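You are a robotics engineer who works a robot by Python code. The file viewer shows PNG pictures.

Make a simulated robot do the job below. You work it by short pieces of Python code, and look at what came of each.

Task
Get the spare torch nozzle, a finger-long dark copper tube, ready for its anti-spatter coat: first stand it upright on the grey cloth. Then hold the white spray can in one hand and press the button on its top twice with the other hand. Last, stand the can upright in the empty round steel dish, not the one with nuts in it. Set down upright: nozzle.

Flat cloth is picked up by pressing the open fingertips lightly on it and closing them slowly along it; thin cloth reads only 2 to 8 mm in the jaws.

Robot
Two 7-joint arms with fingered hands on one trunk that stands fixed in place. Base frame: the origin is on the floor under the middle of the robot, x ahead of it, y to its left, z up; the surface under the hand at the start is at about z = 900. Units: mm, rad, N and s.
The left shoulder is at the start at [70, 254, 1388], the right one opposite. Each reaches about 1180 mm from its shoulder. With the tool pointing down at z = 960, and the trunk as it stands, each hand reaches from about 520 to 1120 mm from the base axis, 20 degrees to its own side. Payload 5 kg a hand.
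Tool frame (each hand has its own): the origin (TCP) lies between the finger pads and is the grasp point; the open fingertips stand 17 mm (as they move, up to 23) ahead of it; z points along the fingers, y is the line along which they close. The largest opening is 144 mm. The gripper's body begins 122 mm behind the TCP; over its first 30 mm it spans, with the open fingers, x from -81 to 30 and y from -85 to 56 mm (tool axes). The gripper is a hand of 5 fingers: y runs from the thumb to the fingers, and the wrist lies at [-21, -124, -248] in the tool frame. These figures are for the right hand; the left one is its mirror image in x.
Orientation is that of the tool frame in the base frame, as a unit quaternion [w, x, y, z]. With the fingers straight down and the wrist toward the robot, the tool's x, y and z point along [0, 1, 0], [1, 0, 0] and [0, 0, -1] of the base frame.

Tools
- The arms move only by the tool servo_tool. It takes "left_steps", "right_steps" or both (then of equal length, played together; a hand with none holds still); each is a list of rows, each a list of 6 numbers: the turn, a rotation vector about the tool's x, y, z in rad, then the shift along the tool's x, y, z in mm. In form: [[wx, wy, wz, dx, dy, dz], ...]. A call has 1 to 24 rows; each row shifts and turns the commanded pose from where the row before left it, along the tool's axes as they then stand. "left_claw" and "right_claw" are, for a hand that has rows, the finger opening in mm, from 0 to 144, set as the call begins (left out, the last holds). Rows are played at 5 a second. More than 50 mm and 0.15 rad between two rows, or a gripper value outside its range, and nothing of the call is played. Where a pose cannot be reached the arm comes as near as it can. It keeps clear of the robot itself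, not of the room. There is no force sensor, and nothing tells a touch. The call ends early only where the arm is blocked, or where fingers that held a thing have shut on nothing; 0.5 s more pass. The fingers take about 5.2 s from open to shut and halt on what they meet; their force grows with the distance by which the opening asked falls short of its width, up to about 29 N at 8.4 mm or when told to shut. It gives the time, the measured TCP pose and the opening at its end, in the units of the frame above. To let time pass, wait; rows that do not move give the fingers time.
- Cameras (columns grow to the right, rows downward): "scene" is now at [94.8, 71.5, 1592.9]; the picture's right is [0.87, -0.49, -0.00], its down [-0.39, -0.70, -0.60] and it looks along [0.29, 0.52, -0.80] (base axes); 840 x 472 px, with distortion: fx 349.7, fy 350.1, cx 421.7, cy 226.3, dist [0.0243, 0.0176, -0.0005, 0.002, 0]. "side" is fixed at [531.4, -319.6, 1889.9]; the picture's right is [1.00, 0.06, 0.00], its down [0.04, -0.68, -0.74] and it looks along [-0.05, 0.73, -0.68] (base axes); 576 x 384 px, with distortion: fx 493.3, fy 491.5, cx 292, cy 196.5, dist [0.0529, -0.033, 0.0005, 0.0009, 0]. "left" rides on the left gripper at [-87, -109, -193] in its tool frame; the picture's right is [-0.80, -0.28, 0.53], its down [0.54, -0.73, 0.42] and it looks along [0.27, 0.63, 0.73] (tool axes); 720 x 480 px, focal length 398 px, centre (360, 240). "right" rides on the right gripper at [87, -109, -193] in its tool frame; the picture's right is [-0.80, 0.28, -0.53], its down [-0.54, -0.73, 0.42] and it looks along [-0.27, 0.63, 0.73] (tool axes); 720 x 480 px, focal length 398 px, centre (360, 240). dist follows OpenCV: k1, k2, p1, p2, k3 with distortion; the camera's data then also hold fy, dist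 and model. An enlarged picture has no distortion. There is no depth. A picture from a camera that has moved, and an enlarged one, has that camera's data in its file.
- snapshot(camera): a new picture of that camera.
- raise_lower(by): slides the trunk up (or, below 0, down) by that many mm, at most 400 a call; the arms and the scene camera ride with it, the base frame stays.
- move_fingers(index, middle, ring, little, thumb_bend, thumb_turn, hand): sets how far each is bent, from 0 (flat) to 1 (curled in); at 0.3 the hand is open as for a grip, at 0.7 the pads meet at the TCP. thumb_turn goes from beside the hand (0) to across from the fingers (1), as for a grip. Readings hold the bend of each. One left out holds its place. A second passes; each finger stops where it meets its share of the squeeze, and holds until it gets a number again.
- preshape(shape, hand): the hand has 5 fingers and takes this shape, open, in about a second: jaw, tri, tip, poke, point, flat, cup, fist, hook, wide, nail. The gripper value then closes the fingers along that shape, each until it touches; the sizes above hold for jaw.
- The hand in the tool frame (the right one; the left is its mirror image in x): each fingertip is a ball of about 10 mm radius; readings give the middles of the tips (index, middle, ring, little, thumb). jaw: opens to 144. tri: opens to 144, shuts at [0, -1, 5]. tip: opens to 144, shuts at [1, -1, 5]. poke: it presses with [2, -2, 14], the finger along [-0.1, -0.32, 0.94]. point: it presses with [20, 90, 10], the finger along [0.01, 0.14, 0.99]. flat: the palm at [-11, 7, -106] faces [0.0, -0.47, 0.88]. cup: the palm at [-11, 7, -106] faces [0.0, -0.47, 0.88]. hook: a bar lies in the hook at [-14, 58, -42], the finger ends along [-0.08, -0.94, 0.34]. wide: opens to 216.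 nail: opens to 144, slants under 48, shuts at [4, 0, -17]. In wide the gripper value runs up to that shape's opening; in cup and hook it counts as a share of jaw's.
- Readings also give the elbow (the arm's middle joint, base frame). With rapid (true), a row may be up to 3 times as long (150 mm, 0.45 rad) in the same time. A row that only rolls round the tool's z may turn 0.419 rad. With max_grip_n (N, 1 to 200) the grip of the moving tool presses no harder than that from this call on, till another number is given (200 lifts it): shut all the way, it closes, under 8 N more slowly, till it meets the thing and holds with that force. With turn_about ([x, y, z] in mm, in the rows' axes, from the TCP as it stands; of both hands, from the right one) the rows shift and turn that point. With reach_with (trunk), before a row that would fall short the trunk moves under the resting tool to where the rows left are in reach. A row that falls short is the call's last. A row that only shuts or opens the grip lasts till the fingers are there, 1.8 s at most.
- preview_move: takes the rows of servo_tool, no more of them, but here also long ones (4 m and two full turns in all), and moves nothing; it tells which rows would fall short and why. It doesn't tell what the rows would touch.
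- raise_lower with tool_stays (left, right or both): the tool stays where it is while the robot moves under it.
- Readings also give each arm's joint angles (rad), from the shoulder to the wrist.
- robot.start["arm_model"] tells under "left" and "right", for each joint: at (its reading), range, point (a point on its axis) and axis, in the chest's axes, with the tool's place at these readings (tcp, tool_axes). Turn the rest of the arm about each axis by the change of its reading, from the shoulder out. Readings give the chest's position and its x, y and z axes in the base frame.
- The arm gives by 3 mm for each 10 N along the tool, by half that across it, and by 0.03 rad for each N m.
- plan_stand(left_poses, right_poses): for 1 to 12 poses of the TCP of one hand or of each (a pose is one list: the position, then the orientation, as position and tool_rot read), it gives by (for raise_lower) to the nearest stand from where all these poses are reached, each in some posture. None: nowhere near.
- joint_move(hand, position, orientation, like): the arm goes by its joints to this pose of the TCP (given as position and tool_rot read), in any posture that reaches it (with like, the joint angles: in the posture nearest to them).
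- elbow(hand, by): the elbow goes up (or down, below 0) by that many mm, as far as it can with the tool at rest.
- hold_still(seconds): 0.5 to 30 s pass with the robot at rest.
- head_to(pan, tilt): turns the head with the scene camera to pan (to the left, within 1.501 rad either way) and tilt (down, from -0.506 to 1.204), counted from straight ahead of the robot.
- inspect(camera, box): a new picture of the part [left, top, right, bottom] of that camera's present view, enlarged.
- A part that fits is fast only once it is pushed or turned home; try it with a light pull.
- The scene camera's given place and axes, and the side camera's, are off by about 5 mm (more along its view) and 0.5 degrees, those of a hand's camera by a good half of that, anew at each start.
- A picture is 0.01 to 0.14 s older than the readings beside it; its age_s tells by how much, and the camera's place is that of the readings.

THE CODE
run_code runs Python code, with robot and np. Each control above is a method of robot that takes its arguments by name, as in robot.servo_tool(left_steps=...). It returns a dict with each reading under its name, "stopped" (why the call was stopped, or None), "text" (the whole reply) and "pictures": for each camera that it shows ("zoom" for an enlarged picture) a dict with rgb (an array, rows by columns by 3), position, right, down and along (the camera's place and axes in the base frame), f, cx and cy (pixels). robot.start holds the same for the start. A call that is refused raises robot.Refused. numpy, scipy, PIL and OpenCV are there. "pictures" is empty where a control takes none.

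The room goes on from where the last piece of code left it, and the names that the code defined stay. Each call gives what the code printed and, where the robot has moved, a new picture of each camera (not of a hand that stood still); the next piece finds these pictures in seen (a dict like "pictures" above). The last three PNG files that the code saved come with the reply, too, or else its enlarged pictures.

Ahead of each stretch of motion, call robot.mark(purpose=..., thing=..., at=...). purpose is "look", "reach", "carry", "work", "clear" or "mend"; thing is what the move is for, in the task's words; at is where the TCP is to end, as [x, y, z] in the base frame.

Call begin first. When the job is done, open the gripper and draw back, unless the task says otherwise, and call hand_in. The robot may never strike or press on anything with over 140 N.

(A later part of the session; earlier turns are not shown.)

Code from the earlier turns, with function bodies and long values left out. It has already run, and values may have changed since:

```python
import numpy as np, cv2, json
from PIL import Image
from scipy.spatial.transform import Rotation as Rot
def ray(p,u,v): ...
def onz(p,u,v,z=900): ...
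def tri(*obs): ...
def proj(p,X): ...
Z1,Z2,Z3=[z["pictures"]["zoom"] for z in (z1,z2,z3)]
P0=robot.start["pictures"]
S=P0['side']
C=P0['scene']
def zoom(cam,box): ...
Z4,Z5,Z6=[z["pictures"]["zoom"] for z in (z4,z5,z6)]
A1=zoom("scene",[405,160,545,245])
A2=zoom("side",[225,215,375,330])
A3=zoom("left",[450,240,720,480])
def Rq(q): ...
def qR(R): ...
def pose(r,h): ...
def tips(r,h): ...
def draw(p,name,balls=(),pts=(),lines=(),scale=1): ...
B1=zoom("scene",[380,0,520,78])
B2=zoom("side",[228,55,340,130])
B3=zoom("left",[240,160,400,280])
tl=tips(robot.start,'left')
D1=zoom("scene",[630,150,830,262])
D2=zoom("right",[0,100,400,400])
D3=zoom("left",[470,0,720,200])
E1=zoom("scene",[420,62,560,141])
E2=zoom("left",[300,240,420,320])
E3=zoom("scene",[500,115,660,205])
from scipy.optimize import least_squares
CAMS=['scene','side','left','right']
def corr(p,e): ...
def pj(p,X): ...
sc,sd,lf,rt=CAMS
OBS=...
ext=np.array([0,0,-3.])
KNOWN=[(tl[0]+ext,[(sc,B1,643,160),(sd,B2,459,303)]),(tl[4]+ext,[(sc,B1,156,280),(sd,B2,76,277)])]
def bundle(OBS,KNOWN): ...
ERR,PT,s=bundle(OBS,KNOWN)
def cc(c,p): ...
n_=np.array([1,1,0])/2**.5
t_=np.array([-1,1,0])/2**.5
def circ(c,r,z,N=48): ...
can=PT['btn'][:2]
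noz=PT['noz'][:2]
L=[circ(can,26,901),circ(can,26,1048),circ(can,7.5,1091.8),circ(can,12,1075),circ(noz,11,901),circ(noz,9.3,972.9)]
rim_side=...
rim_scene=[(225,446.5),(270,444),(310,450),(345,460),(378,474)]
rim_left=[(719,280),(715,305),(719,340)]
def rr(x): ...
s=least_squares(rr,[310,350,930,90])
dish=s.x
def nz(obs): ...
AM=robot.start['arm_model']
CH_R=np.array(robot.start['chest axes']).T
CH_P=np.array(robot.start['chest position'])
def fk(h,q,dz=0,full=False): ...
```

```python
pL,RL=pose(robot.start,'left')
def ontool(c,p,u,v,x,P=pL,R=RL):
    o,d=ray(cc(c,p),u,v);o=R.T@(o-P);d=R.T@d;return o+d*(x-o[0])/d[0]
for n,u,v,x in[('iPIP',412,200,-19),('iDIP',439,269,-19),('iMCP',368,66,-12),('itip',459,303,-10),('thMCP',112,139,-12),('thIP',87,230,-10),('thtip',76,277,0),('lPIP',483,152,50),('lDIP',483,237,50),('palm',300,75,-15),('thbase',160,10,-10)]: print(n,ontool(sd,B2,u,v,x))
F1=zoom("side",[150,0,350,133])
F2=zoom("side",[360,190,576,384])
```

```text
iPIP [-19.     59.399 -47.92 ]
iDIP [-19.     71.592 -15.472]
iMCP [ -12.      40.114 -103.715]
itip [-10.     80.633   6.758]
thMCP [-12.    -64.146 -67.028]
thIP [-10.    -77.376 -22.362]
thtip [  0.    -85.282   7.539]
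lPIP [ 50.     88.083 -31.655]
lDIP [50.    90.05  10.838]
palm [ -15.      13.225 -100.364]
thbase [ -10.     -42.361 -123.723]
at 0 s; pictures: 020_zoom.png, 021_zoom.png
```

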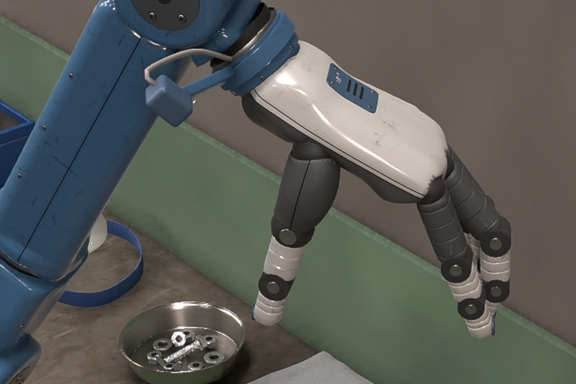

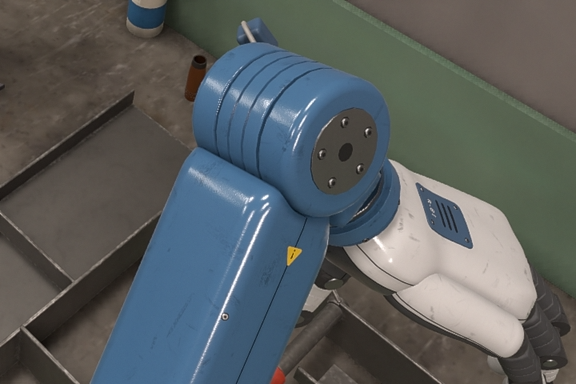

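```python
from scipy.interpolate import CubicSpline
def Rdown(phi):
    a=np.radians(phi);y=np.array([np.cos(a),np.sin(a),0]);z=np.array([0,0,-1.]);return np.stack([np.cross(y,z),y,z],1)
def Rside(th,tilt):
    a=np.radians(th);b=np.radians(tilt)
    z=np.array([np.cos(a)*np.cos(b),np.sin(a)*np.cos(b),-np.sin(b)]);y=np.array([-np.sin(a),np.cos(a),0]);return np.stack([np.cross(y,z),y,z],1)
def ik(h,p,R,q0,dz=0,w=0.5):
    lo,hi=np.array(AM[h]['range']).T;q0=np.clip(q0,lo+1e-3,hi-1e-3)
    def r(q):
        a,B=fk(h,q,dz);return np.concatenate([a-p,300*Rot.from_matrix(R.T@B).as_rotvec(),w*(q-q0)])
    s=least_squares(r,q0,bounds=(lo,hi));return s.x,np.linalg.norm(s.fun[:6])
def bez(P,s):
    P=[np.array(p,float) for p in P]
    while len(P)>1: P=[a+(b-a)*s for a,b in zip(P[:-1],P[1:])]
    return P[0]
def ease(u,a=.3):
    # trapezoid speed with soft ramps
    g=np.linspace(0,1,1001);v=np.minimum(1,np.minimum(g,1-g)/a);v=np.sin(v*np.pi/2);c=np.cumsum(v);c=(c-c[0])/(c[-1]-c[0]);return np.interp(u,g,c)
def path(p0,R0,ctrl,R1,N,r0=0.,r1=1.,a=.3):
    P=[p0]+list(ctrl);g=np.linspace(0,1,400);C=np.array([bez(P,s) for s in g]);L=np.r_[0,np.cumsum(np.linalg.norm(np.diff(C,axis=0),axis=1))]
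    w=Rot.from_matrix(R0.T@R1).as_rotvec();out=[]
    for k in range(1,N+1):
        u=k/N;s=np.interp(ease(u,a)*L[-1],L,g) if L[-1]>1e-6 else u
        out.append((bez(P,s),R0@Rot.from_rotvec(w*ease(np.clip((u-r0)/(r1-r0),0,1),a)).as_matrix()))
    return out
def rows(p0,R0,poses):
    out=[]
    for p,R in poses:
        out.append([float(v) for v in np.r_[Rot.from_matrix(R0.T@R).as_rotvec(),R0.T@(p-p0)]]);p0,R0=p,R
    return out
def mx(rw):
    a=np.array(rw);return len(a),round(np.linalg.norm(a[:,:3],axis=1).max(),3),round(np.linalg.norm(a[:,3:],axis=1).max(),1)
def follow(h,q,poses,dz=0):
    for p,R in poses: q,e=ik(h,p,R,q,dz)
    pts=fk(h,q,dz,True)[2]
    return q,e,pts
for dz in (0,120):
  q=np.array(robot.start['left_joint angles']);p,R=pL,RL
  for nm,p1,R1 in [('noz',[750,601,952],Rdown(90)),('cloth',[365,900,956],Rdown(110)),('precan',[620,665,1040],Rside(45,12)),('can',[690,735,1030],Rside(45,12)),('press',[500,430,1090],Rside(-30,12)),('dish',[320,361,1032],Rside(-65,12))]:
    p1=np.array(p1,float);q,e,pts=follow('left',q,path(p,R,[p1],R1,10),dz);p,R=p1,R1
    print(dz,nm,q,round(e,1),'elbow',pts[3].round(),'wrist',pts[5].round())
print('vise',onz(cc(sc,C),60,205,1000),onz(cc(sc,C),110,215,905),onz(cc(sc,C),30,262,950))
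print(proj(C,[500,430,1152]),proj(S,[500,430,1152]))
print(robot.plan_stand(left_poses=[[750,601,952]+qR(Rdown(90)),[365,900,956]+qR(Rdown(110)),[690,735,1030]+qR(Rside(45,12)),[500,430,1090]+qR(Rside(-30,12)),[320,361,1032]+qR(Rside(-65,12))])['text'])
seq=[([750,601,1040],Rdown(90)),([750,601,952],Rdown(90)),([690,560,1030],Rdown(90)),([365,900,1000],Rdown(110)),([365,900,956],Rdown(110)),([365,900,1060],Rdown(110)),([620,665,1040],Rside(45,12)),([690,735,1030],Rside(45,12)),([500,430,1090],Rside(-30,12)),([320,361,1080],Rside(-65,12)),([320,361,1032],Rside(-65,12))]
r=robot.preview_move(left_steps=rows(pL,RL,[(np.array(a,float),b) for a,b in seq]));print(r['text'])
```

```text
0 noz [ 0.598  0.65  -0.311  1.453  0.066 -1.923  1.522] 0.0 elbow [ 312.  528. 1094.] wrist [ 729.  477. 1200.]
0 cloth [-0.353  0.85   0.688  1.73   0.251 -1.816  1.428] 0.0 elbow [  -5.  620. 1105.] wrist [ 387.  776. 1204.]
0 precan [ 0.023  0.394  0.024  1.903 -0.989 -1.609  2.677] 0.0 elbow [116. 434. 958.] wrist [ 533.  402. 1071.]
0 can [ 0.173  0.443  0.043  1.652 -0.931 -1.488  2.731] 0.0 elbow [178. 455. 979.] wrist [ 603.  472. 1061.]
0 press [-0.954  0.733  0.381  2.473 -0.578 -0.507  2.799] 0.0 elbow [-187.  576. 1166.] wrist [ 224.  446. 1121.]
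0 dish [-1.152  0.401  0.608  2.308 -0.783  0.6    2.836] 0.0 elbow [-304.  455. 1190.] wrist [ 103.  533. 1063.]
120 noz [ 0.481  0.416 -0.066  1.297 -0.244 -1.702  1.406] 0.0 elbow [ 300.  440. 1144.] wrist [ 729.  477. 1200.]
120 cloth [-0.202  0.629  0.653  1.585 -0.004 -1.635  1.316] 0.0 elbow [  25.  546. 1145.] wrist [ 387.  776. 1204.]
120 precan [ 0.013  0.098  0.225  1.679 -1.253 -1.262  2.808] 0.0 elbow [ 111.  307. 1044.] wrist [ 533.  402. 1071.]
120 can [ 0.182  0.191  0.249  1.418 -1.224 -1.19   2.867] 0.0 elbow [ 187.  351. 1064.] wrist [ 603.  472. 1061.]
120 press [-0.807  0.494  0.24   2.234 -0.846 -0.263  2.843] 0.0 elbow [-200.  483. 1202.] wrist [ 224.  446. 1121.]
120 dish [-0.992  0.344  0.451  2.054 -0.79   0.702  2.646] 0.0 elbow [-276.  426. 1244.] wrist [ 103.  533. 1063.]
vise [-332.162  877.525 1000.   ] [-302.988  916.436  905.   ] [-412.146  797.548  950.   ]
[[516.75 148.27]] [[299.384 213.085]]
by: 0.0
left hand would fall short: row 7, 8, 9, 10, 11 (row 7: joint 7 at its end (1 is at the shoulder); short by 168.0 mm and 0.698 rad; another posture of the arm reaches the last pose; with reach_with the robot looks for a place from which the rows are in reach)
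left fingertips at the last pose, as now bent (base frame): [[395.0, 388.0, 1040.0], [394.0, 392.0, 1015.0], [391.0, 403.0, 994.0], [375.0, 428.0, 978.0], [245.0, 323.0, 1031.0]]
at 0 s; pictures: scene, side
```

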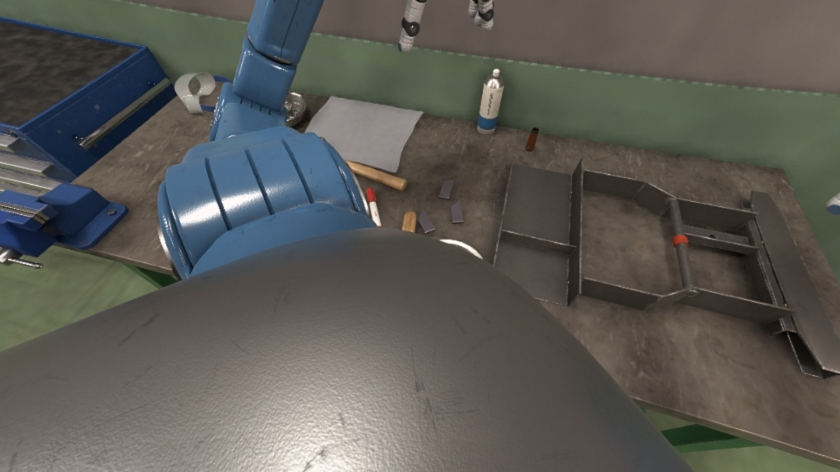

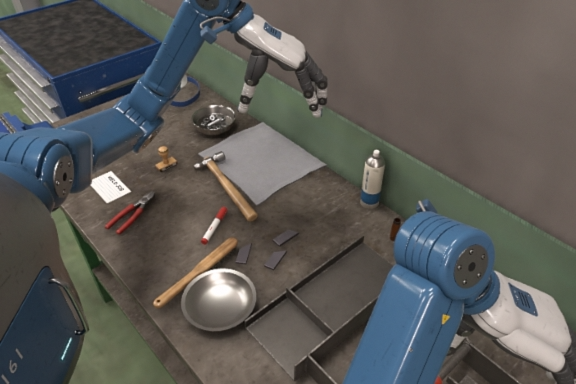

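```python
print({k:v for k,v in r.items() if k not in('pictures','text')})
def ikz(h,p,R,q0,ez,dz=0):
    def r(q):
        a,B,pts=fk(h,q,dz,True);return np.concatenate([a-p,300*Rot.from_matrix(R.T@B).as_rotvec(),[.3*(pts[3][2]-ez)],.01*(q-q0)])
    s=least_squares(r,q0);return s.x,np.linalg.norm(s.fun[:7]),fk(h,s.x,dz,True)[2]
for dz in(0,120):
 for tilt in (12,25,35,45):
  q=np.array([0.173,0.443,0.043,1.652,-0.931,-1.488,2.731])
  for ez in (1080,1150,1220,1290):
    q,e,pts=ikz('left',np.array([690,735,1030.]),Rside(45,tilt),q,ez,dz);print(dz,tilt,q,round(e,1),pts[3].round(),pts[5].round())
for tilt in (20,25,30,35,40):
    sq=seq[:6]+[([630,675,1070],Rside(45,tilt)),([690,735,1030],Rside(45,tilt)),([500,430,1090],Rside(-30,tilt)),([320,361,1080],Rside(-65,tilt)),([320,361,1032],Rside(-65,tilt))]
    print(tilt,robot.preview_move(left_steps=rows(pL,RL,[(np.array(a,float),b) for a,b in sq]))['text'].split('\n')[0])
```

```text
{'stopped': None, 'left hand would fall short': 'row 7, 8, 9, 10, 11 (row 7: joint 7 at its end (1 is at the shoulder); short by 168.0 mm and 0.698 rad; another posture of the arm reaches the last pose; with reach_with the robot looks for a place from which the rows are in reach)', 'left fingertips at the last pose, as now bent (base frame)': [[395.0, 388.0, 1040.0], [394.0, 392.0, 1015.0], [391.0, 403.0, 994.0], [375.0, 428.0, 978.0], [245.0, 323.0, 1031.0]]}
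0 12 [ 0.259  0.825 -0.405  1.652 -0.549 -1.773  3.039] 0.0 [ 186.  588. 1080.] [ 603.  472. 1061.]
0 12 [ 0.437  0.994 -0.748  1.652 -0.314 -1.863  3.242] 0.0 [ 211.  633. 1150.] [ 603.  472. 1061.]
0 12 [ 0.748  1.1   -1.206  1.652 -0.077 -1.903  3.45 ] 0.0 [ 244.  656. 1220.] [ 603.  472. 1061.]
0 12 [ 1.172  1.116 -1.776  1.652  0.166 -1.894  3.664] 0.0 [ 286.  659. 1290.] [ 603.  472. 1061.]
0 25 [ 0.277  0.81  -0.304  1.698 -0.394 -1.816  2.809] 0.0 [ 193.  585. 1080.] [ 612.  482. 1116.]
0 25 [ 0.418  0.99  -0.607  1.698 -0.162 -1.875  3.023] 0.0 [ 208.  634. 1150.] [ 612.  482. 1116.]
0 25 [ 0.684  1.116 -1.013  1.698  0.06  -1.885  3.228] 0.0 [ 232.  661. 1220.] [ 612.  482. 1116.]
0 25 [ 1.097  1.167 -1.561  1.698  0.274 -1.853  3.426] 0.0 [ 263.  670. 1290.] [ 612.  482. 1116.]
0 35 [ 0.315  0.789 -0.237  1.697 -0.292 -1.869  2.635] 0.0 [ 207.  580. 1080.] [ 625.  495. 1155.]
0 35 [ 0.432  0.976 -0.521  1.697 -0.045 -1.905  2.859] 0.0 [ 214.  631. 1150.] [ 625.  495. 1155.]
0 35 [ 0.665  1.113 -0.896  1.697  0.178 -1.892  3.063] 0.0 [ 231.  661. 1220.] [ 625.  495. 1155.]
0 35 [ 1.054  1.184 -1.419  1.697  0.384 -1.841  3.25 ] 0.0 [ 255.  674. 1290.] [ 625.  495. 1155.]
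0 45 [ 0.372  0.756 -0.174  1.664 -0.218 -1.934  2.459] 0.0 [ 228.  570. 1080.] [ 643.  512. 1190.]
0 45 [ 0.469  0.954 -0.454  1.664  0.058 -1.952  2.698] 0.0 [ 227.  626. 1150.] [ 643.  512. 1190.]
0 45 [ 0.674  1.1   -0.809  1.664  0.294 -1.917  2.902] 0.0 [ 236.  659. 1220.] [ 643.  512. 1190.]
0 45 [ 1.033  1.185 -1.304  1.664  0.503 -1.846  3.079] 0.0 [ 254.  674. 1290.] [ 643.  512. 1190.]
120 12 [ 0.157  0.347  0.059  1.418 -1.059 -1.344  2.942] 0.0 [ 174.  415. 1080.] [ 603.  472. 1061.]
120 12 [ 0.218  0.672 -0.389  1.418 -0.685 -1.618  3.171] 0.0 [ 184.  535. 1150.] [ 603.  472. 1061.]
120 12 [ 0.398  0.864 -0.803  1.418 -0.387 -1.745  3.385] 0.0 [ 219.  593. 1220.] [ 603.  472. 1061.]
120 12 [ 0.699  0.969 -1.306  1.418 -0.093 -1.799  3.61 ] 0.0 [ 266.  620. 1290.] [ 603.  472. 1061.]
120 25 [ 0.187  0.32   0.137  1.499 -0.898 -1.398  2.631] 0.0 [ 187.  405. 1080.] [ 612.  482. 1116.]
120 25 [ 0.215  0.665 -0.282  1.499 -0.532 -1.644  2.912] 0.0 [ 184.  535. 1150.] [ 612.  482. 1116.]
120 25 [ 0.356  0.869 -0.644  1.499 -0.256 -1.738  3.14 ] 0.0 [ 208.  597. 1220.] [ 612.  482. 1116.]
120 25 [ 0.614  1.001 -1.085  1.499  0.002 -1.766  3.359] 0.0 [ 245.  631. 1290.] [ 612.  482. 1116.]
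120 35 [ 0.248  0.255  0.244  1.522 -0.846 -1.433  2.378] 0.0 [ 214.  380. 1080.] [ 625.  495. 1155.]
120 35 [ 0.239  0.648 -0.205  1.522 -0.426 -1.687  2.718] 0.0 [ 194.  530. 1150.] [ 625.  495. 1155.]
120 35 [ 0.354  0.861 -0.544  1.522 -0.146 -1.757  2.957] 0.0 [ 209.  597. 1220.] [ 625.  495. 1155.]
120 35 [ 0.579  1.007 -0.948  1.522  0.103 -1.761  3.173] 0.0 [ 238.  634. 1290.] [ 625.  495. 1155.]
120 45 [ 0.35   0.154  0.397  1.511 -0.876 -1.449  2.112] 2.2 [ 259.  339. 1087.] [ 643.  512. 1190.]
120 45 [ 0.284  0.619 -0.129  1.51  -0.346 -1.744  2.525] 0.0 [ 212.  522. 1150.] [ 643.  512. 1190.]
120 45 [ 0.376  0.844 -0.461  1.51  -0.043 -1.794  2.778] 0.0 [ 218.  593. 1220.] [ 643.  512. 1190.]
120 45 [ 0.572  1.    -0.841  1.51   0.212 -1.776  2.993] 0.0 [ 239.  633. 1290.] [ 643.  512. 1190.]
20 left hand would fall short: row 7, 8, 9, 10 (row 7: joint 7 at its end (1 is at the shoulder); short by 150.0 mm and 0.559 rad; another posture of the arm reaches the last pose; with reach_with the robot looks for a place from which the rows are in reach)
25 left hand would fall short: row 7, 8, 9, 10 (row 7: joint 7 at its end (1 is at the shoulder); short by 139.0 mm and 0.489 rad; another posture of the arm reaches the last pose; with reach_with the robot looks for a place from which the rows are in reach)
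30 left hand would fall short: row 7, 9, 10, 11 (row 7: joint 6, 7 at its end (1 is at the shoulder); short by 52.0 mm and 0.175 rad; another posture of the arm reaches the last pose; with reach_with the robot looks for a place from which the rows are in reach)
35 left hand would fall short: row 7, 9, 10, 11 (row 7: joint 6, 7 at its end (1 is at the shoulder); short by 48.0 mm and 0.157 rad; the last pose is in reach with the trunk moved by 50.0 mm; with reach_with the robot looks for a place from which the rows are in reach)
40 left hand would fall short: row 7, 9, 10, 11 (row 7: joint 6, 7 at its end (1 is at the shoulder); short by 37.0 mm and 0.105 rad; the last pose is in reach with the trunk moved by 50.0 mm; with reach_with the robot looks for a place from which the rows are in reach)
at 0 s; pictures: scene, side
```

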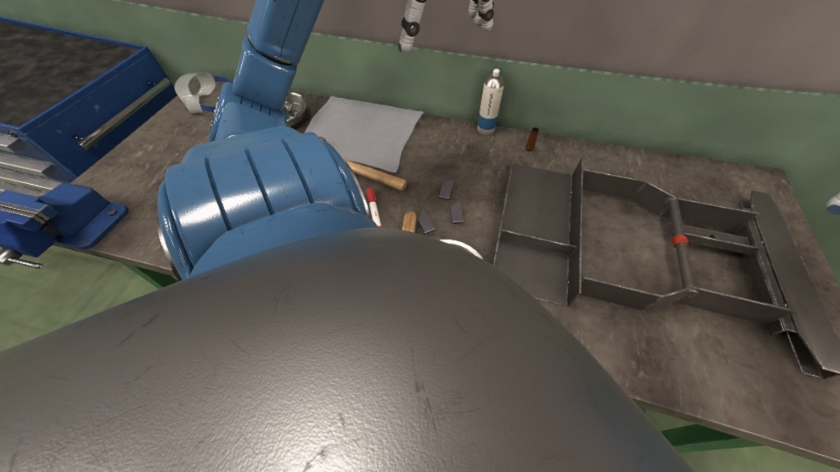

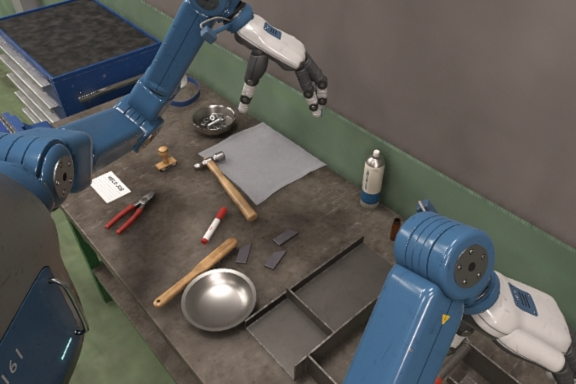

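```python
LAST=robot.start
def show(r,hs=('left',)):
    print('t',r['t'],'stopped',r['stopped'],'chest',r['chest position'])
    for h in hs: print(h,r[h+'_position'],r[h+'_tool_rot'],'w',r[h+'_width'],'\n q',r[h+'_joint angles'],'elbow',r[h+'_elbow'],'\n tips',r[h+'_fingertips'],r[h+'_bend'])
ps=path(pL,RL,[[660,565,1280],[748,598,1200],[751,601.5,1008]],Rdown(90),17,r1=.85)
rw=rows(pL,RL,ps);print(mx(rw))
pv=robot.preview_move(left_steps=rw);print(pv['text'])
if 'row' not in pv['text'].split('\n')[0].replace('no row',''):
    robot.mark(purpose="reach",thing="spare torch nozzle",at=[751,601.5,953])
    r=robot.preshape(shape="tri",hand="left");show(r)
    LAST=r=robot.servo_tool(left_steps=rw,left_claw=56);show(r);CMD={'left':ps[-1],'right':pose(robot.start,'right')}
```

```text
(17, np.float64(0.139), np.float64(35.8))
every row is in reach
left fingertips at the last pose, as now bent (base frame): [[759.0, 681.0, 1004.0], [734.0, 682.0, 1003.0], [711.0, 683.0, 1009.0], [689.0, 680.0, 1035.0], [750.0, 517.0, 1006.0]]
at 0 s; pictures: scene, side
```

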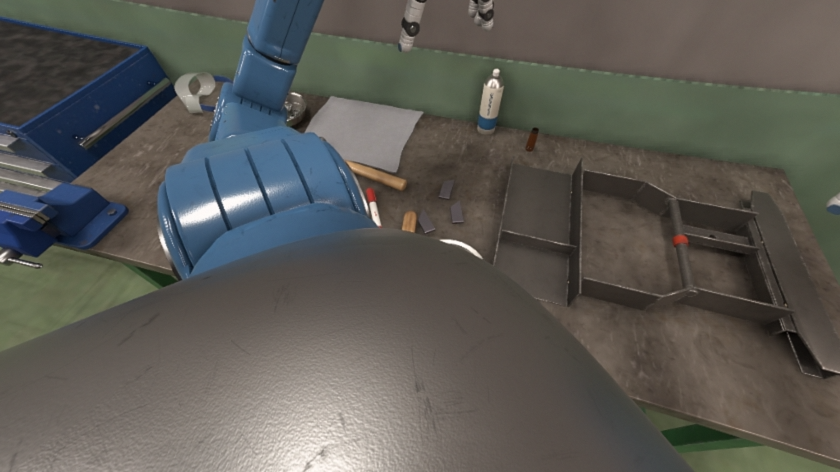

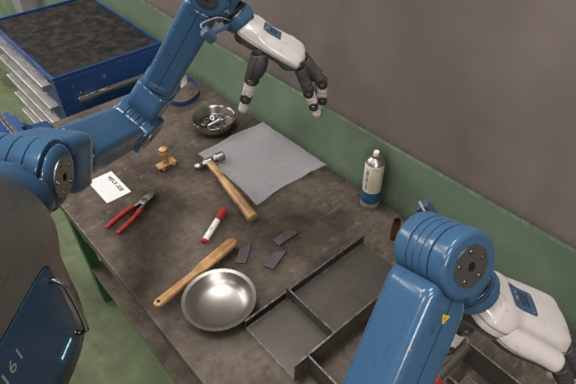

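```python
robot.mark(purpose="reach",thing="spare torch nozzle",at=[751,601.5,953])
LAST=r=robot.preshape(shape="tri",hand="left");show(r)
CMD={'left':(pL,RL),'right':pose(robot.start,'right')}
ft=np.array(r['left_fingertips'])
if ft[2,1]<45 and ft[3,1]<45:
    ps=path(pL,RL,[[660,565,1280],[748,590,1200],[751,601.5,1008]],Rdown(90),19,r1=.8)
    rw=rows(pL,RL,ps);print(mx(rw))
    LAST=r=robot.servo_tool(left_steps=rw,left_claw=56);show(r);CMD['left']=ps[-1]
```

```text
t 0.9 stopped None chest [6.8, 4.2, 1388.0]
left [449.8, 612.2, 1295.2] [-0.001, 0.707, 0.708, -0.001] w 141.9 
 q [-0.086, 1.082, 0.958, 2.185, 1.358, -1.902, 0.206] elbow [72.4, 681.1, 1193.4] 
 tips [[-11.7, 80.8, 5.1], [11.9, 81.8, 6.0], [36.0, -9.8, -73.4], [51.7, -11.2, -80.9], [0.4, -83.2, 2.3]] [0.31, 0.3, 0.93, 0.93, 0.31, 0.97]
(19, np.float64(0.132), np.float64(32.1))
t 5.9 stopped None chest [8.7, 4.1, 1388.1]
left [752.0, 600.6, 1008.8] [0.003, 0.002, 1.0, -0.002] w 55.6 
 q [-1.121, 2.306, 0.559, 1.536, 1.349, -1.292, 2.267] elbow [380.6, 585.9, 1506.5] 
 tips [[-11.4, 38.4, 4.5], [13.1, 37.7, 5.3], [35.4, -10.2, -78.7], [51.0, -11.4, -86.7], [-0.2, -38.9, 5.0]] [0.55, 0.55, 0.95, 0.96, 0.55, 1.0]
at 6 s; pictures: scene, left, side
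```

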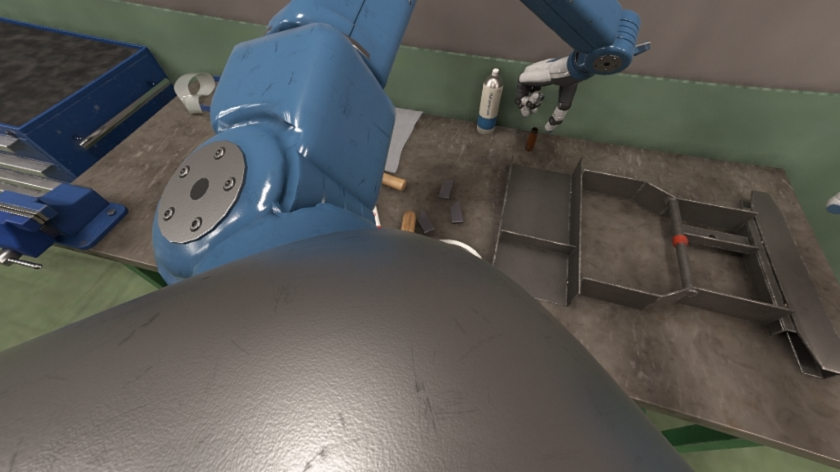

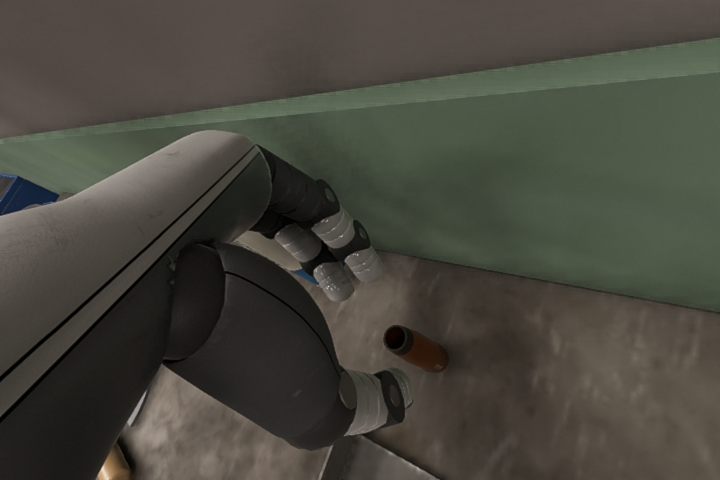

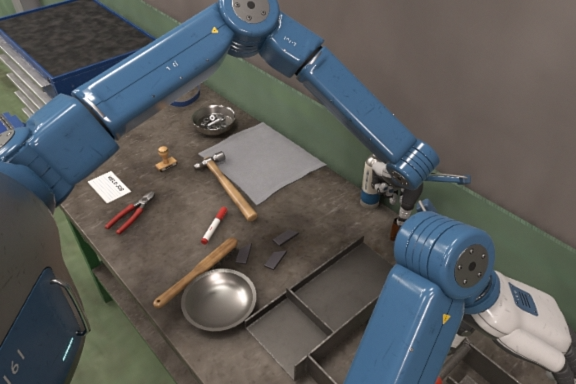

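```python
G1=zoom("left",[300,235,540,415]);G2=zoom("scene",[470,75,610,154])
tl=tips(LAST,'left')
L=[circ(noz,11,903),circ(noz,9.3,972.9)]
draw(cc(lf,G1),'a.png',lines=L,balls=[(t,9) for t in tl]);draw(cc(sc,G2),'b.png',lines=L,balls=[(t,9) for t in tl]);Image.fromarray(G1['rgb']).save('c.png')
print(proj(cc(lf,G1),PT['noz']),tl)
```

```text
[[288.974 276.671]] [[ 763.581  638.936 1004.215]
 [ 739.083  638.33  1003.271]
 [ 716.088  590.857 1087.326]
 [ 700.436  589.751 1095.237]
 [ 752.074  561.68  1003.956]]
at 6 s; pictures: a.png, b.png, c.png
```

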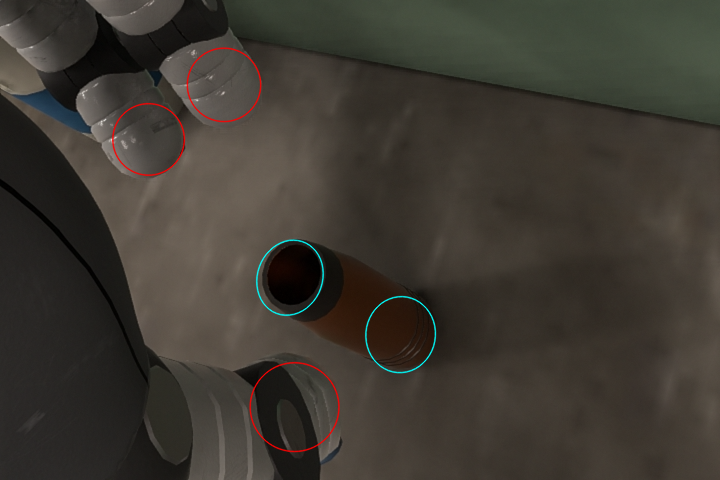

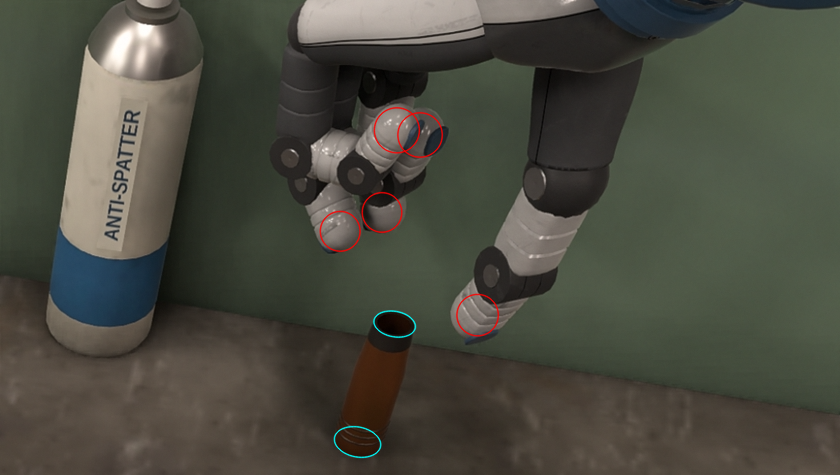

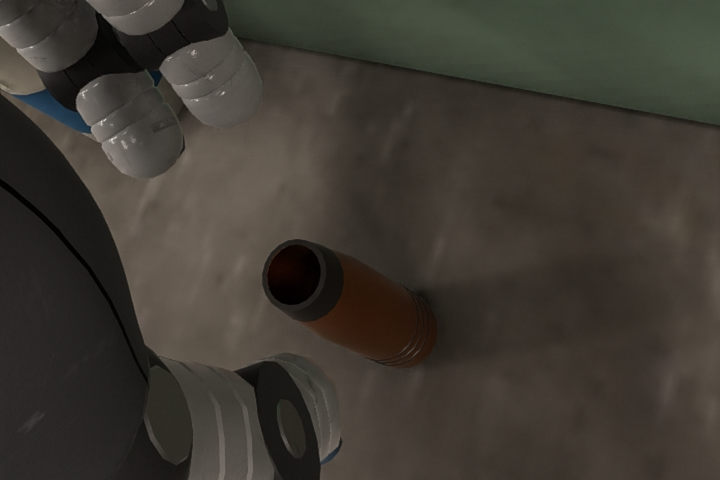

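```python
print(tri((cc(lf,G1),294,275),(cc(sc,G2),393,324),(cc(lf,Z3),497.5,89),(cc(sd,Z2),314,279)))
def go(h,poses,claw=None,check=True,base=None,**kw):
    global LAST
    p0,R0=base if base is not None else pose(LAST,h)
    rw=rows(p0,R0,poses);print('rows',mx(rw))
    if check:
        t=robot.preview_move(**{h+'_steps':rw})['text'].split('\n')[0]
        if not t.startswith('every row'): print('NOT PLAYED:',t);return None
    a={h+'_steps':rw};a.update(kw)
    if claw is not None: a[h+'_claw']=claw
    LAST=robot.servo_tool(**a);CMD[h]=poses[-1];show(LAST,(h,));return LAST
def grip(h,claw,n=1,**kw):
    global LAST
    LAST=robot.servo_tool(**{h+'_steps':[[0]*6]*n,h+'_claw':claw},**kw);show(LAST,(h,));return LAST
p,R=pose(LAST,'left')
sq=[([751,600.3,953],Rdown(90)),([720,590,1000],Rdown(90)),([560,680,1020],Rdown(90)),([370,890,1000],Rdown(90)),([370,890,956],Rdown(90))]
t=robot.preview_move(left_steps=rows(p,R,[(np.array(a,float),b) for a,b in sq]))['text'];print(t)
if t.startswith('every'):
    r=go('left',path(p,R,[[751,600.3,953]],Rdown(90),6),claw=44)
    if r and r['stopped'] is None and np.linalg.norm(np.array(r['left_position'])-[751,600.3,953])<2.5:
        grip('left',0,max_grip_n=10)
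```

```text
(array([750.23 , 601.922, 972.182]), [0.6, 0.5, 0.5, 0.6])
every row is in reach
left fingertips at the last pose, as now bent (base frame): [[379.0, 927.0, 954.0], [354.0, 927.0, 954.0], [333.0, 878.0, 1038.0], [317.0, 876.0, 1047.0], [367.0, 850.0, 954.0]]
rows (6, np.float64(0.002), np.float64(11.9))
t 7.5 stopped None chest [9.0, 3.9, 1388.1]
left [748.9, 599.1, 953.8] [-0.001, -0.003, 1.0, 0.003] w 43.0 
 q [-1.141, 2.456, 0.351, 1.492, 1.464, -1.1, 2.344] elbow [416.8, 540.2, 1514.2] 
 tips [[-11.8, 31.1, 5.9], [12.4, 32.3, 5.8], [34.9, -10.4, -77.8], [52.1, -11.7, -88.1], [0.0, -33.7, 3.9]] [0.58, 0.58, 0.95, 0.96, 0.58, 1.0]
at 7 s; pictures: scene, left, side
```

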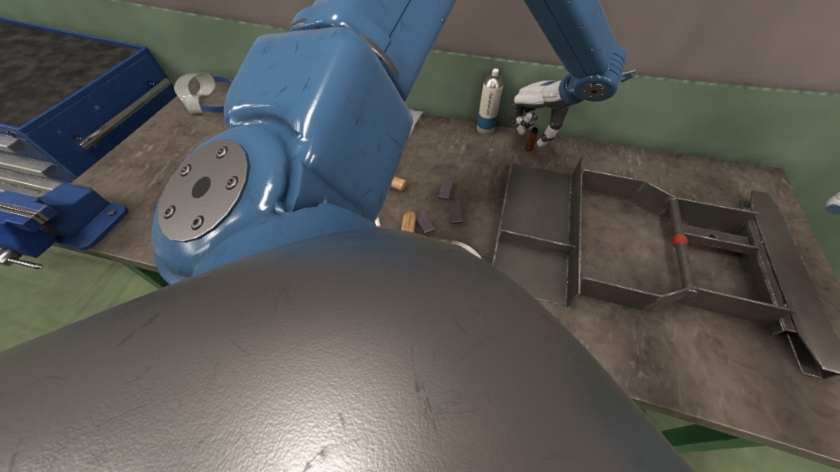

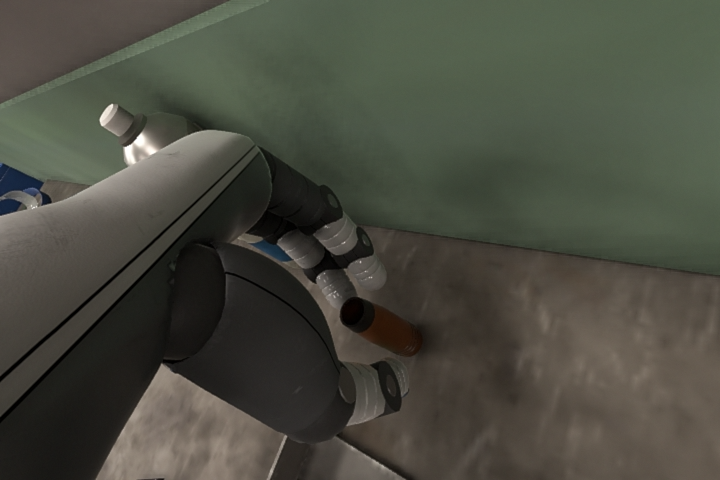

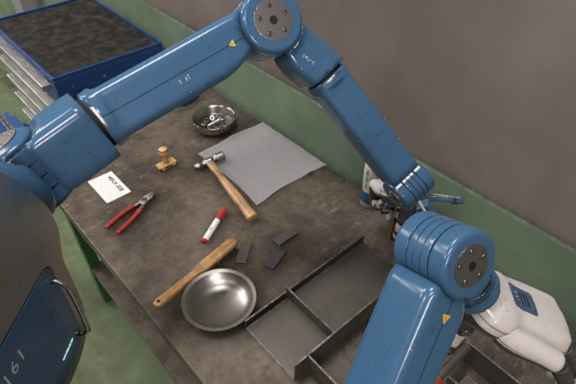

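```python
PRE=dict(seen)
LAST=r=robot.servo_tool(left_steps=[[0,0,0,-1.4,1.6,0]]+[[0]*6]*5,left_claw=0,max_grip_n=10);show(r)
G1=zoom("left",[280,235,490,375]);G2=zoom("scene",[470,90,610,169])
L=[circ([750.3,601.9],11,903),circ([750.3,601.9],8.7,972.4)]
draw(cc(lf,G1),'a.png',lines=L);draw(cc(sc,G2),'b.png',lines=L)
```

```text
t 9.1 stopped None chest [9.0, 4.0, 1388.1]
left [750.5, 600.5, 954.3] [-0.001, -0.003, 1.0, 0.003] w 13.4 
 q [-1.145, 2.456, 0.353, 1.485, 1.466, -1.1, 2.339] elbow [419.0, 539.9, 1510.9] 
 tips [[-12.9, 13.8, 5.2], [12.5, 14.9, 6.6], [35.2, -10.0, -82.8], [51.0, -11.4, -91.2], [-0.2, -20.1, 4.9]] [0.67, 0.67, 0.96, 0.98, 0.65, 1.0]
at 9 s; pictures: scene, left, side, a.png, b.png
```

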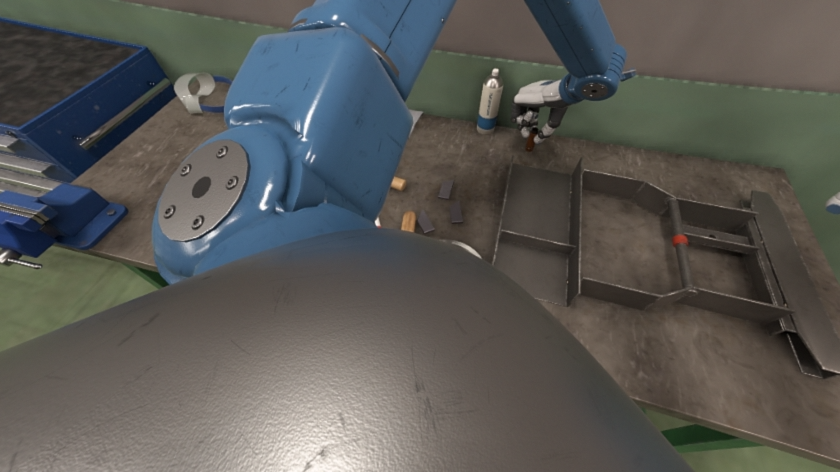

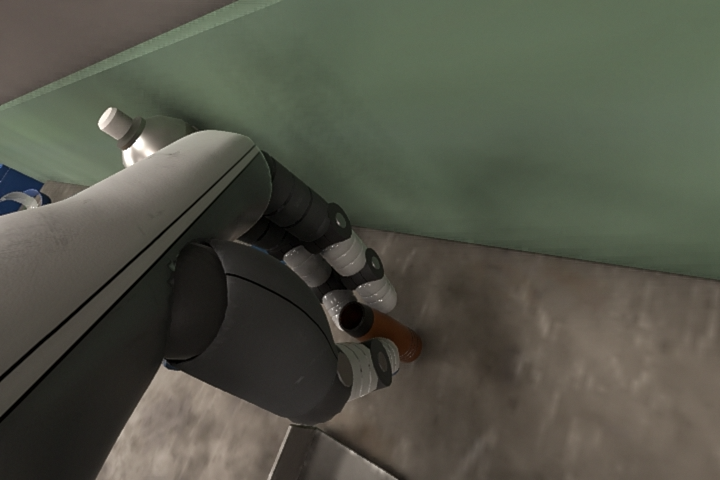

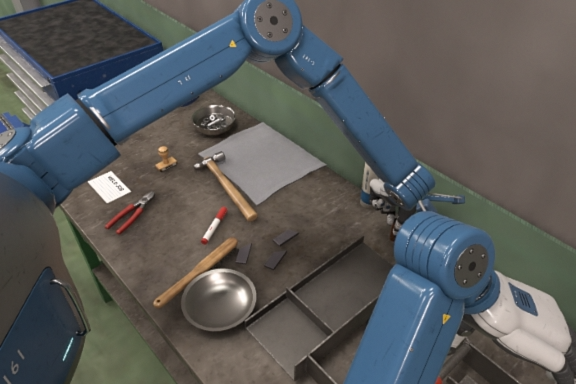

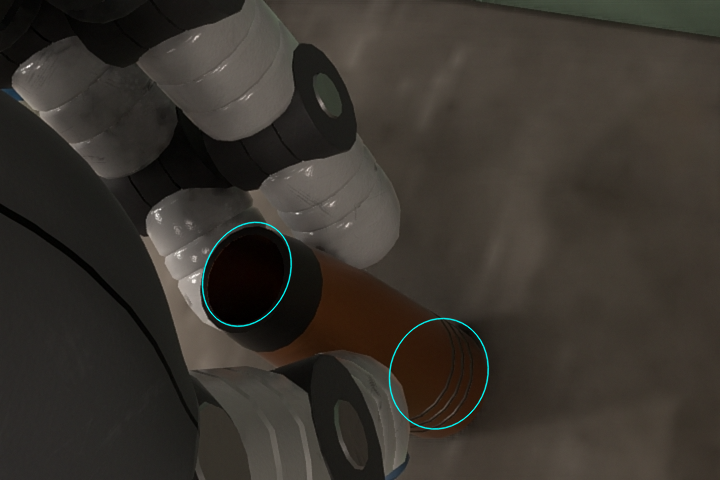

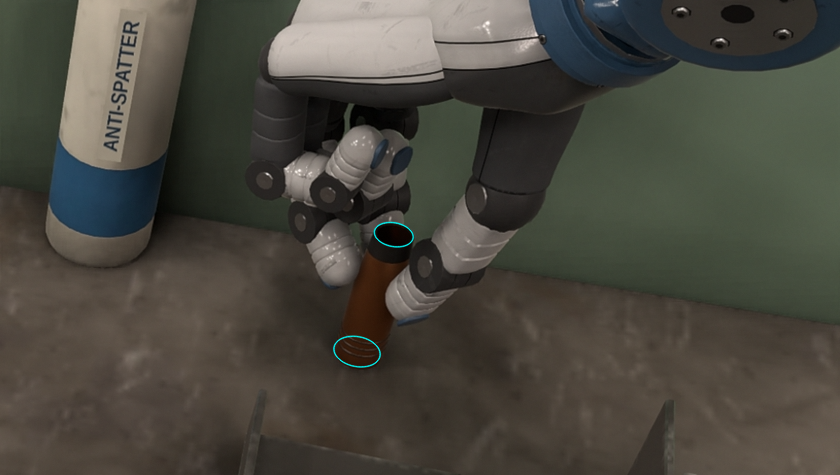

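```python
GR=LAST;GRz=G1
p,R=pose(LAST,'left')
ps=path(p,R,[[745,592,1070],[520,540,1040],[385,870,1060],[375,880,1050],[375,880,978]],Rdown(90),20,a=.35)
for a,b in ps: print(a.round(), round(np.linalg.norm(np.maximum(0,np.maximum(a[:2]+[-82,-94]-can,can-a[:2]-[34,65])))-26))
robot.mark(purpose="carry",thing="spare torch nozzle",at=[375,880,957])
r=go('left',ps)
```

```text
[750. 600. 959.] 44
[748. 599. 971.] 45
[738. 597. 989.] 47
[ 719.  595. 1007.] 48
[ 690.  598. 1022.] 45
[ 656.  607. 1032.] 37
[ 621.  621. 1039.] 34
[ 588.  639. 1043.] 48
[ 556.  661. 1046.] 74
[ 527.  685. 1047.] 103
[ 499.  711. 1048.] 131
[ 472.  739. 1048.] 158
[ 448.  769. 1046.] 182
[ 425.  799. 1044.] 205
[ 405.  829. 1039.] 225
[ 389.  855. 1030.] 242
[ 379.  874. 1014.] 255
[375. 879. 995.] 259
[375. 880. 982.] 260
[375. 880. 978.] 260
rows (20, np.float64(0.001), np.float64(38.4))
t 12.0 stopped stopped in row 13 (left hand): the held thing left the tool; the commanded pose is now the measured one chest [5.5, 4.3, 1388.6]
left [464.5, 752.7, 1044.7] [0.0, 0.001, 1.0, -0.001] w 0.0 
 q [-0.175, 2.128, -0.522, 2.047, 1.131, -1.042, 2.295] elbow [141.1, 662.3, 1611.7] 
 tips [[-13.1, 6.2, 5.9], [13.2, 6.7, 5.4], [34.9, -10.5, -77.6], [51.7, -12.0, -86.9], [-0.5, -9.6, 4.8]] [0.7, 0.71, 0.95, 0.96, 0.7, 1.0]
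at 12 s; pictures: scene, left, side
```

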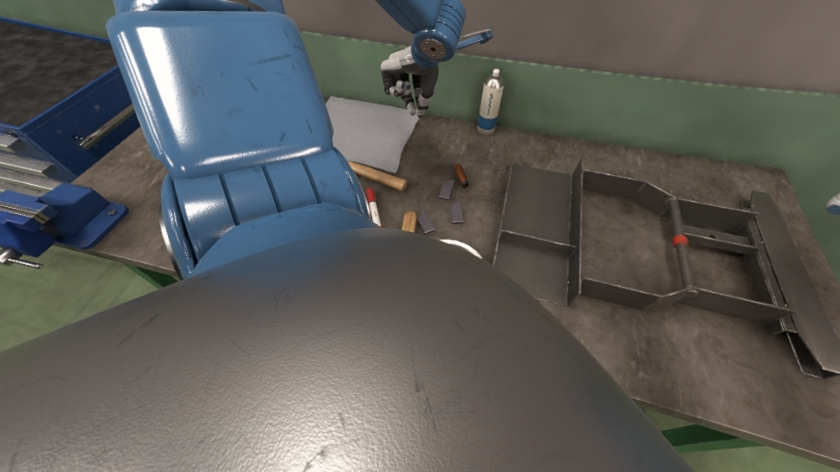

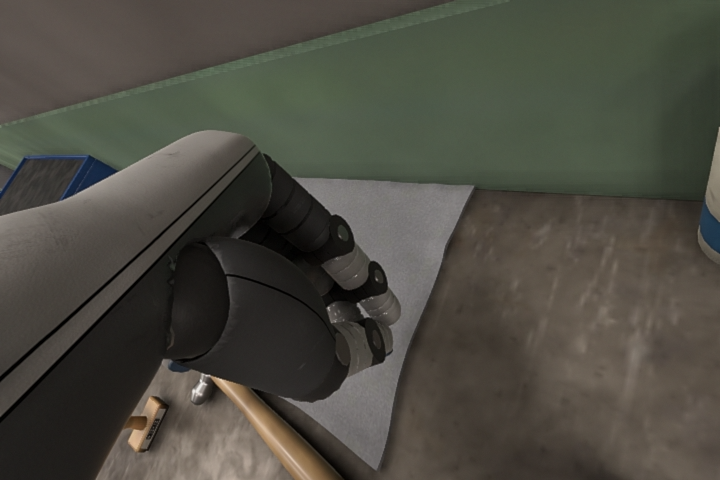

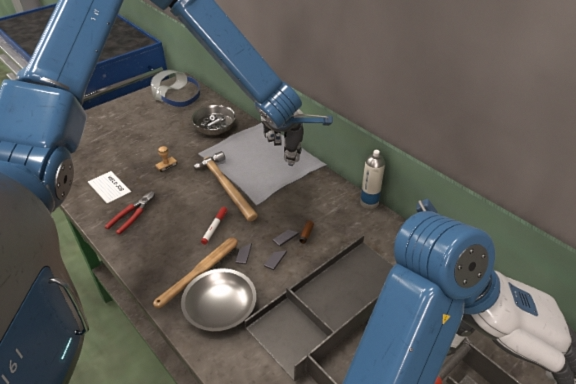

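```python
H1=zoom("scene",[395,140,535,219]);H2=zoom("side",[255,200,351,264])
import time;time.sleep(1.5)
H3=zoom("scene",[395,140,535,219])
print(LAST['text'])
```

```text
t: 12.0
left_position: [464.5, 752.7, 1044.7]
left_tool_rot: [0.0, 0.001, 1.0, -0.001]
left_width: 0.0
left_shape: tri
left_bend: [0.7, 0.71, 0.95, 0.96, 0.7, 1.0]
left_fingertips: [[-13.1, 6.2, 5.9], [13.2, 6.7, 5.4], [34.9, -10.5, -77.6], [51.7, -12.0, -86.9], [-0.5, -9.6, 4.8]]
left_joint angles: [-0.175, 2.128, -0.522, 2.047, 1.131, -1.042, 2.295]
left_elbow: [141.1, 662.3, 1611.7]
right_position: [799.0, 71.7, 1223.5]
right_tool_rot: [0.001, 0.707, 0.707, -0.001]
right_width: 143.7
right_shape: jaw
right_bend: [0.3, 0.3, 0.3, 0.3, 0.3, 0.97]
right_fingertips: [[10.0, 80.9, 5.5], [-16.5, 82.1, 5.8], [-39.3, 83.6, -0.1], [-60.5, 79.5, -26.3], [-0.6, -83.5, 2.4]]
right_joint angles: [1.056, -0.03, -0.658, 1.607, 0.241, -1.943, 0.714]
right_elbow: [489.2, -216.4, 1181.4]
left joints allow a turn about the tool's z of: [6.283, -2.094]
trunk travel left (down, up): [-486.0, 454.0]
chest position: [5.5, 4.3, 1388.6]
chest axes: [[1.0, -0.0004, -0.0042], [0.0003, 1.0, -0.0034], [0.0042, 0.0034, 1.0]]
head pan, tilt: [1.058, 0.925]
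stopped in row 13 (left hand): the held thing left the tool; the commanded pose is now the measured one
at 12 s; pictures: 049_zoom.png, 050_zoom.png, 051_zoom.png
```

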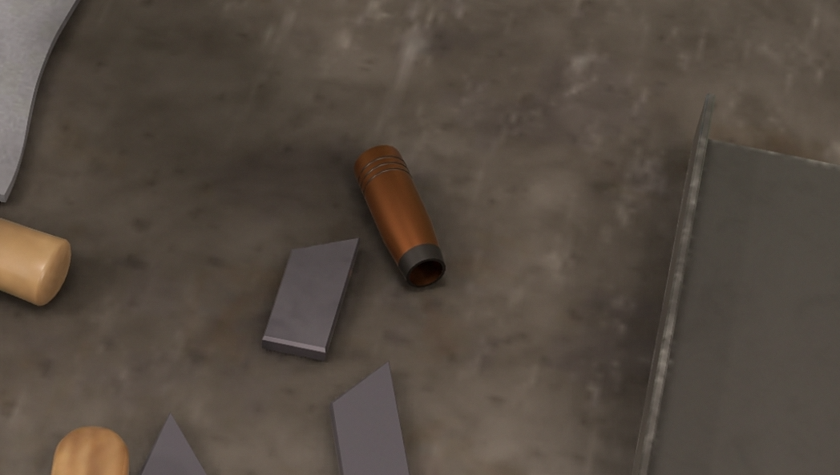

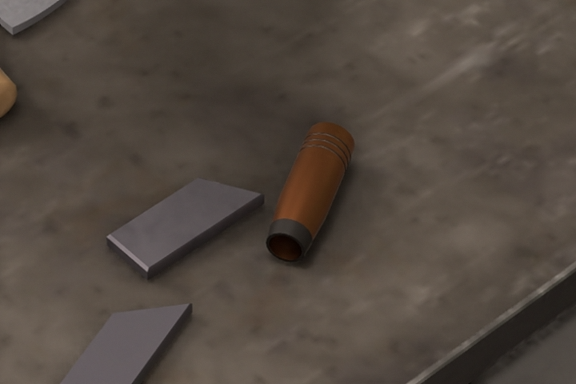

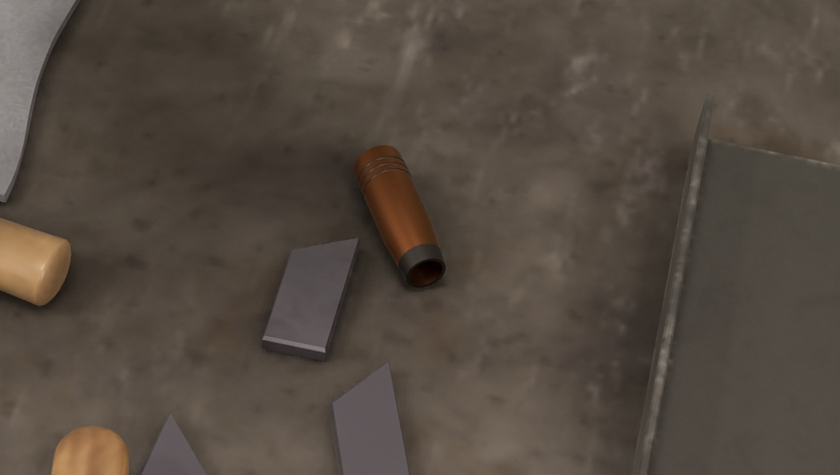

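```python
h1,h2=cc(sc,H3),cc(sd,H2)
T,e=tri((h1,426,273),(h2,284,247));print('tip',T,e)
print('coupon',tri((h1,358,238),(h2,263,194)),tri((h1,291,250),(h2,197,179)),PT['a1'],PT['a2'],tri((h1,388,363),(h2,192,303)),PT['b1'])
print('coupon bottom/top',tri((h1,325,360),(h2,147,279)),tri((h1,326,347),(h2,150,266)))
def ring(c,u,r,N=40):
    u=u/np.linalg.norm(u);a=np.cross(u,[0.3,0.1,1]);a/=np.linalg.norm(a);b=np.cross(u,a);t=np.linspace(0,2*np.pi,N+1)
    return c+r*(np.outer(np.cos(t),a)+np.outer(np.sin(t),b))
def nozL(B,u): return [ring(B,u,11),ring(B+u*35,u,11),ring(B+u*61,u,9.3),ring(B+u*69.5,u,8.7)]
Bc,e=tri((h1,377,163),(h2,332,143));print('base',Bc,e,np.linalg.norm(T-Bc))
u=(T-Bc);u[2]=0;u/=np.linalg.norm(u);B=T-69.5*u;print(u,np.degrees(np.arctan2(u[1],u[0])),B)
draw(h1,'a.png',lines=nozL(B,u),scale=1.5);draw(h2,'b.png',lines=nozL(B,u),scale=2)
v=np.cross(u,[0,0,1]);print(v,[( (PT[k]-B)@u,(PT[k]-B)@v) for k in('a1','a2')])
```

```text
tip [505.595 565.592 913.145] [0.0, 0.0]
coupon (array([494.39 , 602.38 , 907.526]), [0.1, 0.1]) (array([463.937, 609.884, 908.073]), [0.5, 0.5]) [494.182 601.562 907.995] [464.697 610.453 907.691] (array([466.665, 535.41 , 906.564]), [0.4, 0.4]) [466.508 535.014 906.681]
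coupon bottom/top (array([445.643, 551.914, 903.027]), [0.2, 0.2]) (array([446.849, 553.816, 909.269]), [0.1, 0.1])
base [524.661 633.798 911.563] [0.8, 0.8] 70.8385680858336
[-0.269 -0.963  0.   ] -105.61781875651937 [524.306 632.526 913.145]
[-0.963  0.269  0.   ] [(np.float64(37.931488464490485), np.float64(20.67528550933653)), (np.float64(37.306010928344534), np.float64(51.46492586566353))]
at 12 s; pictures: a.png, b.png
```

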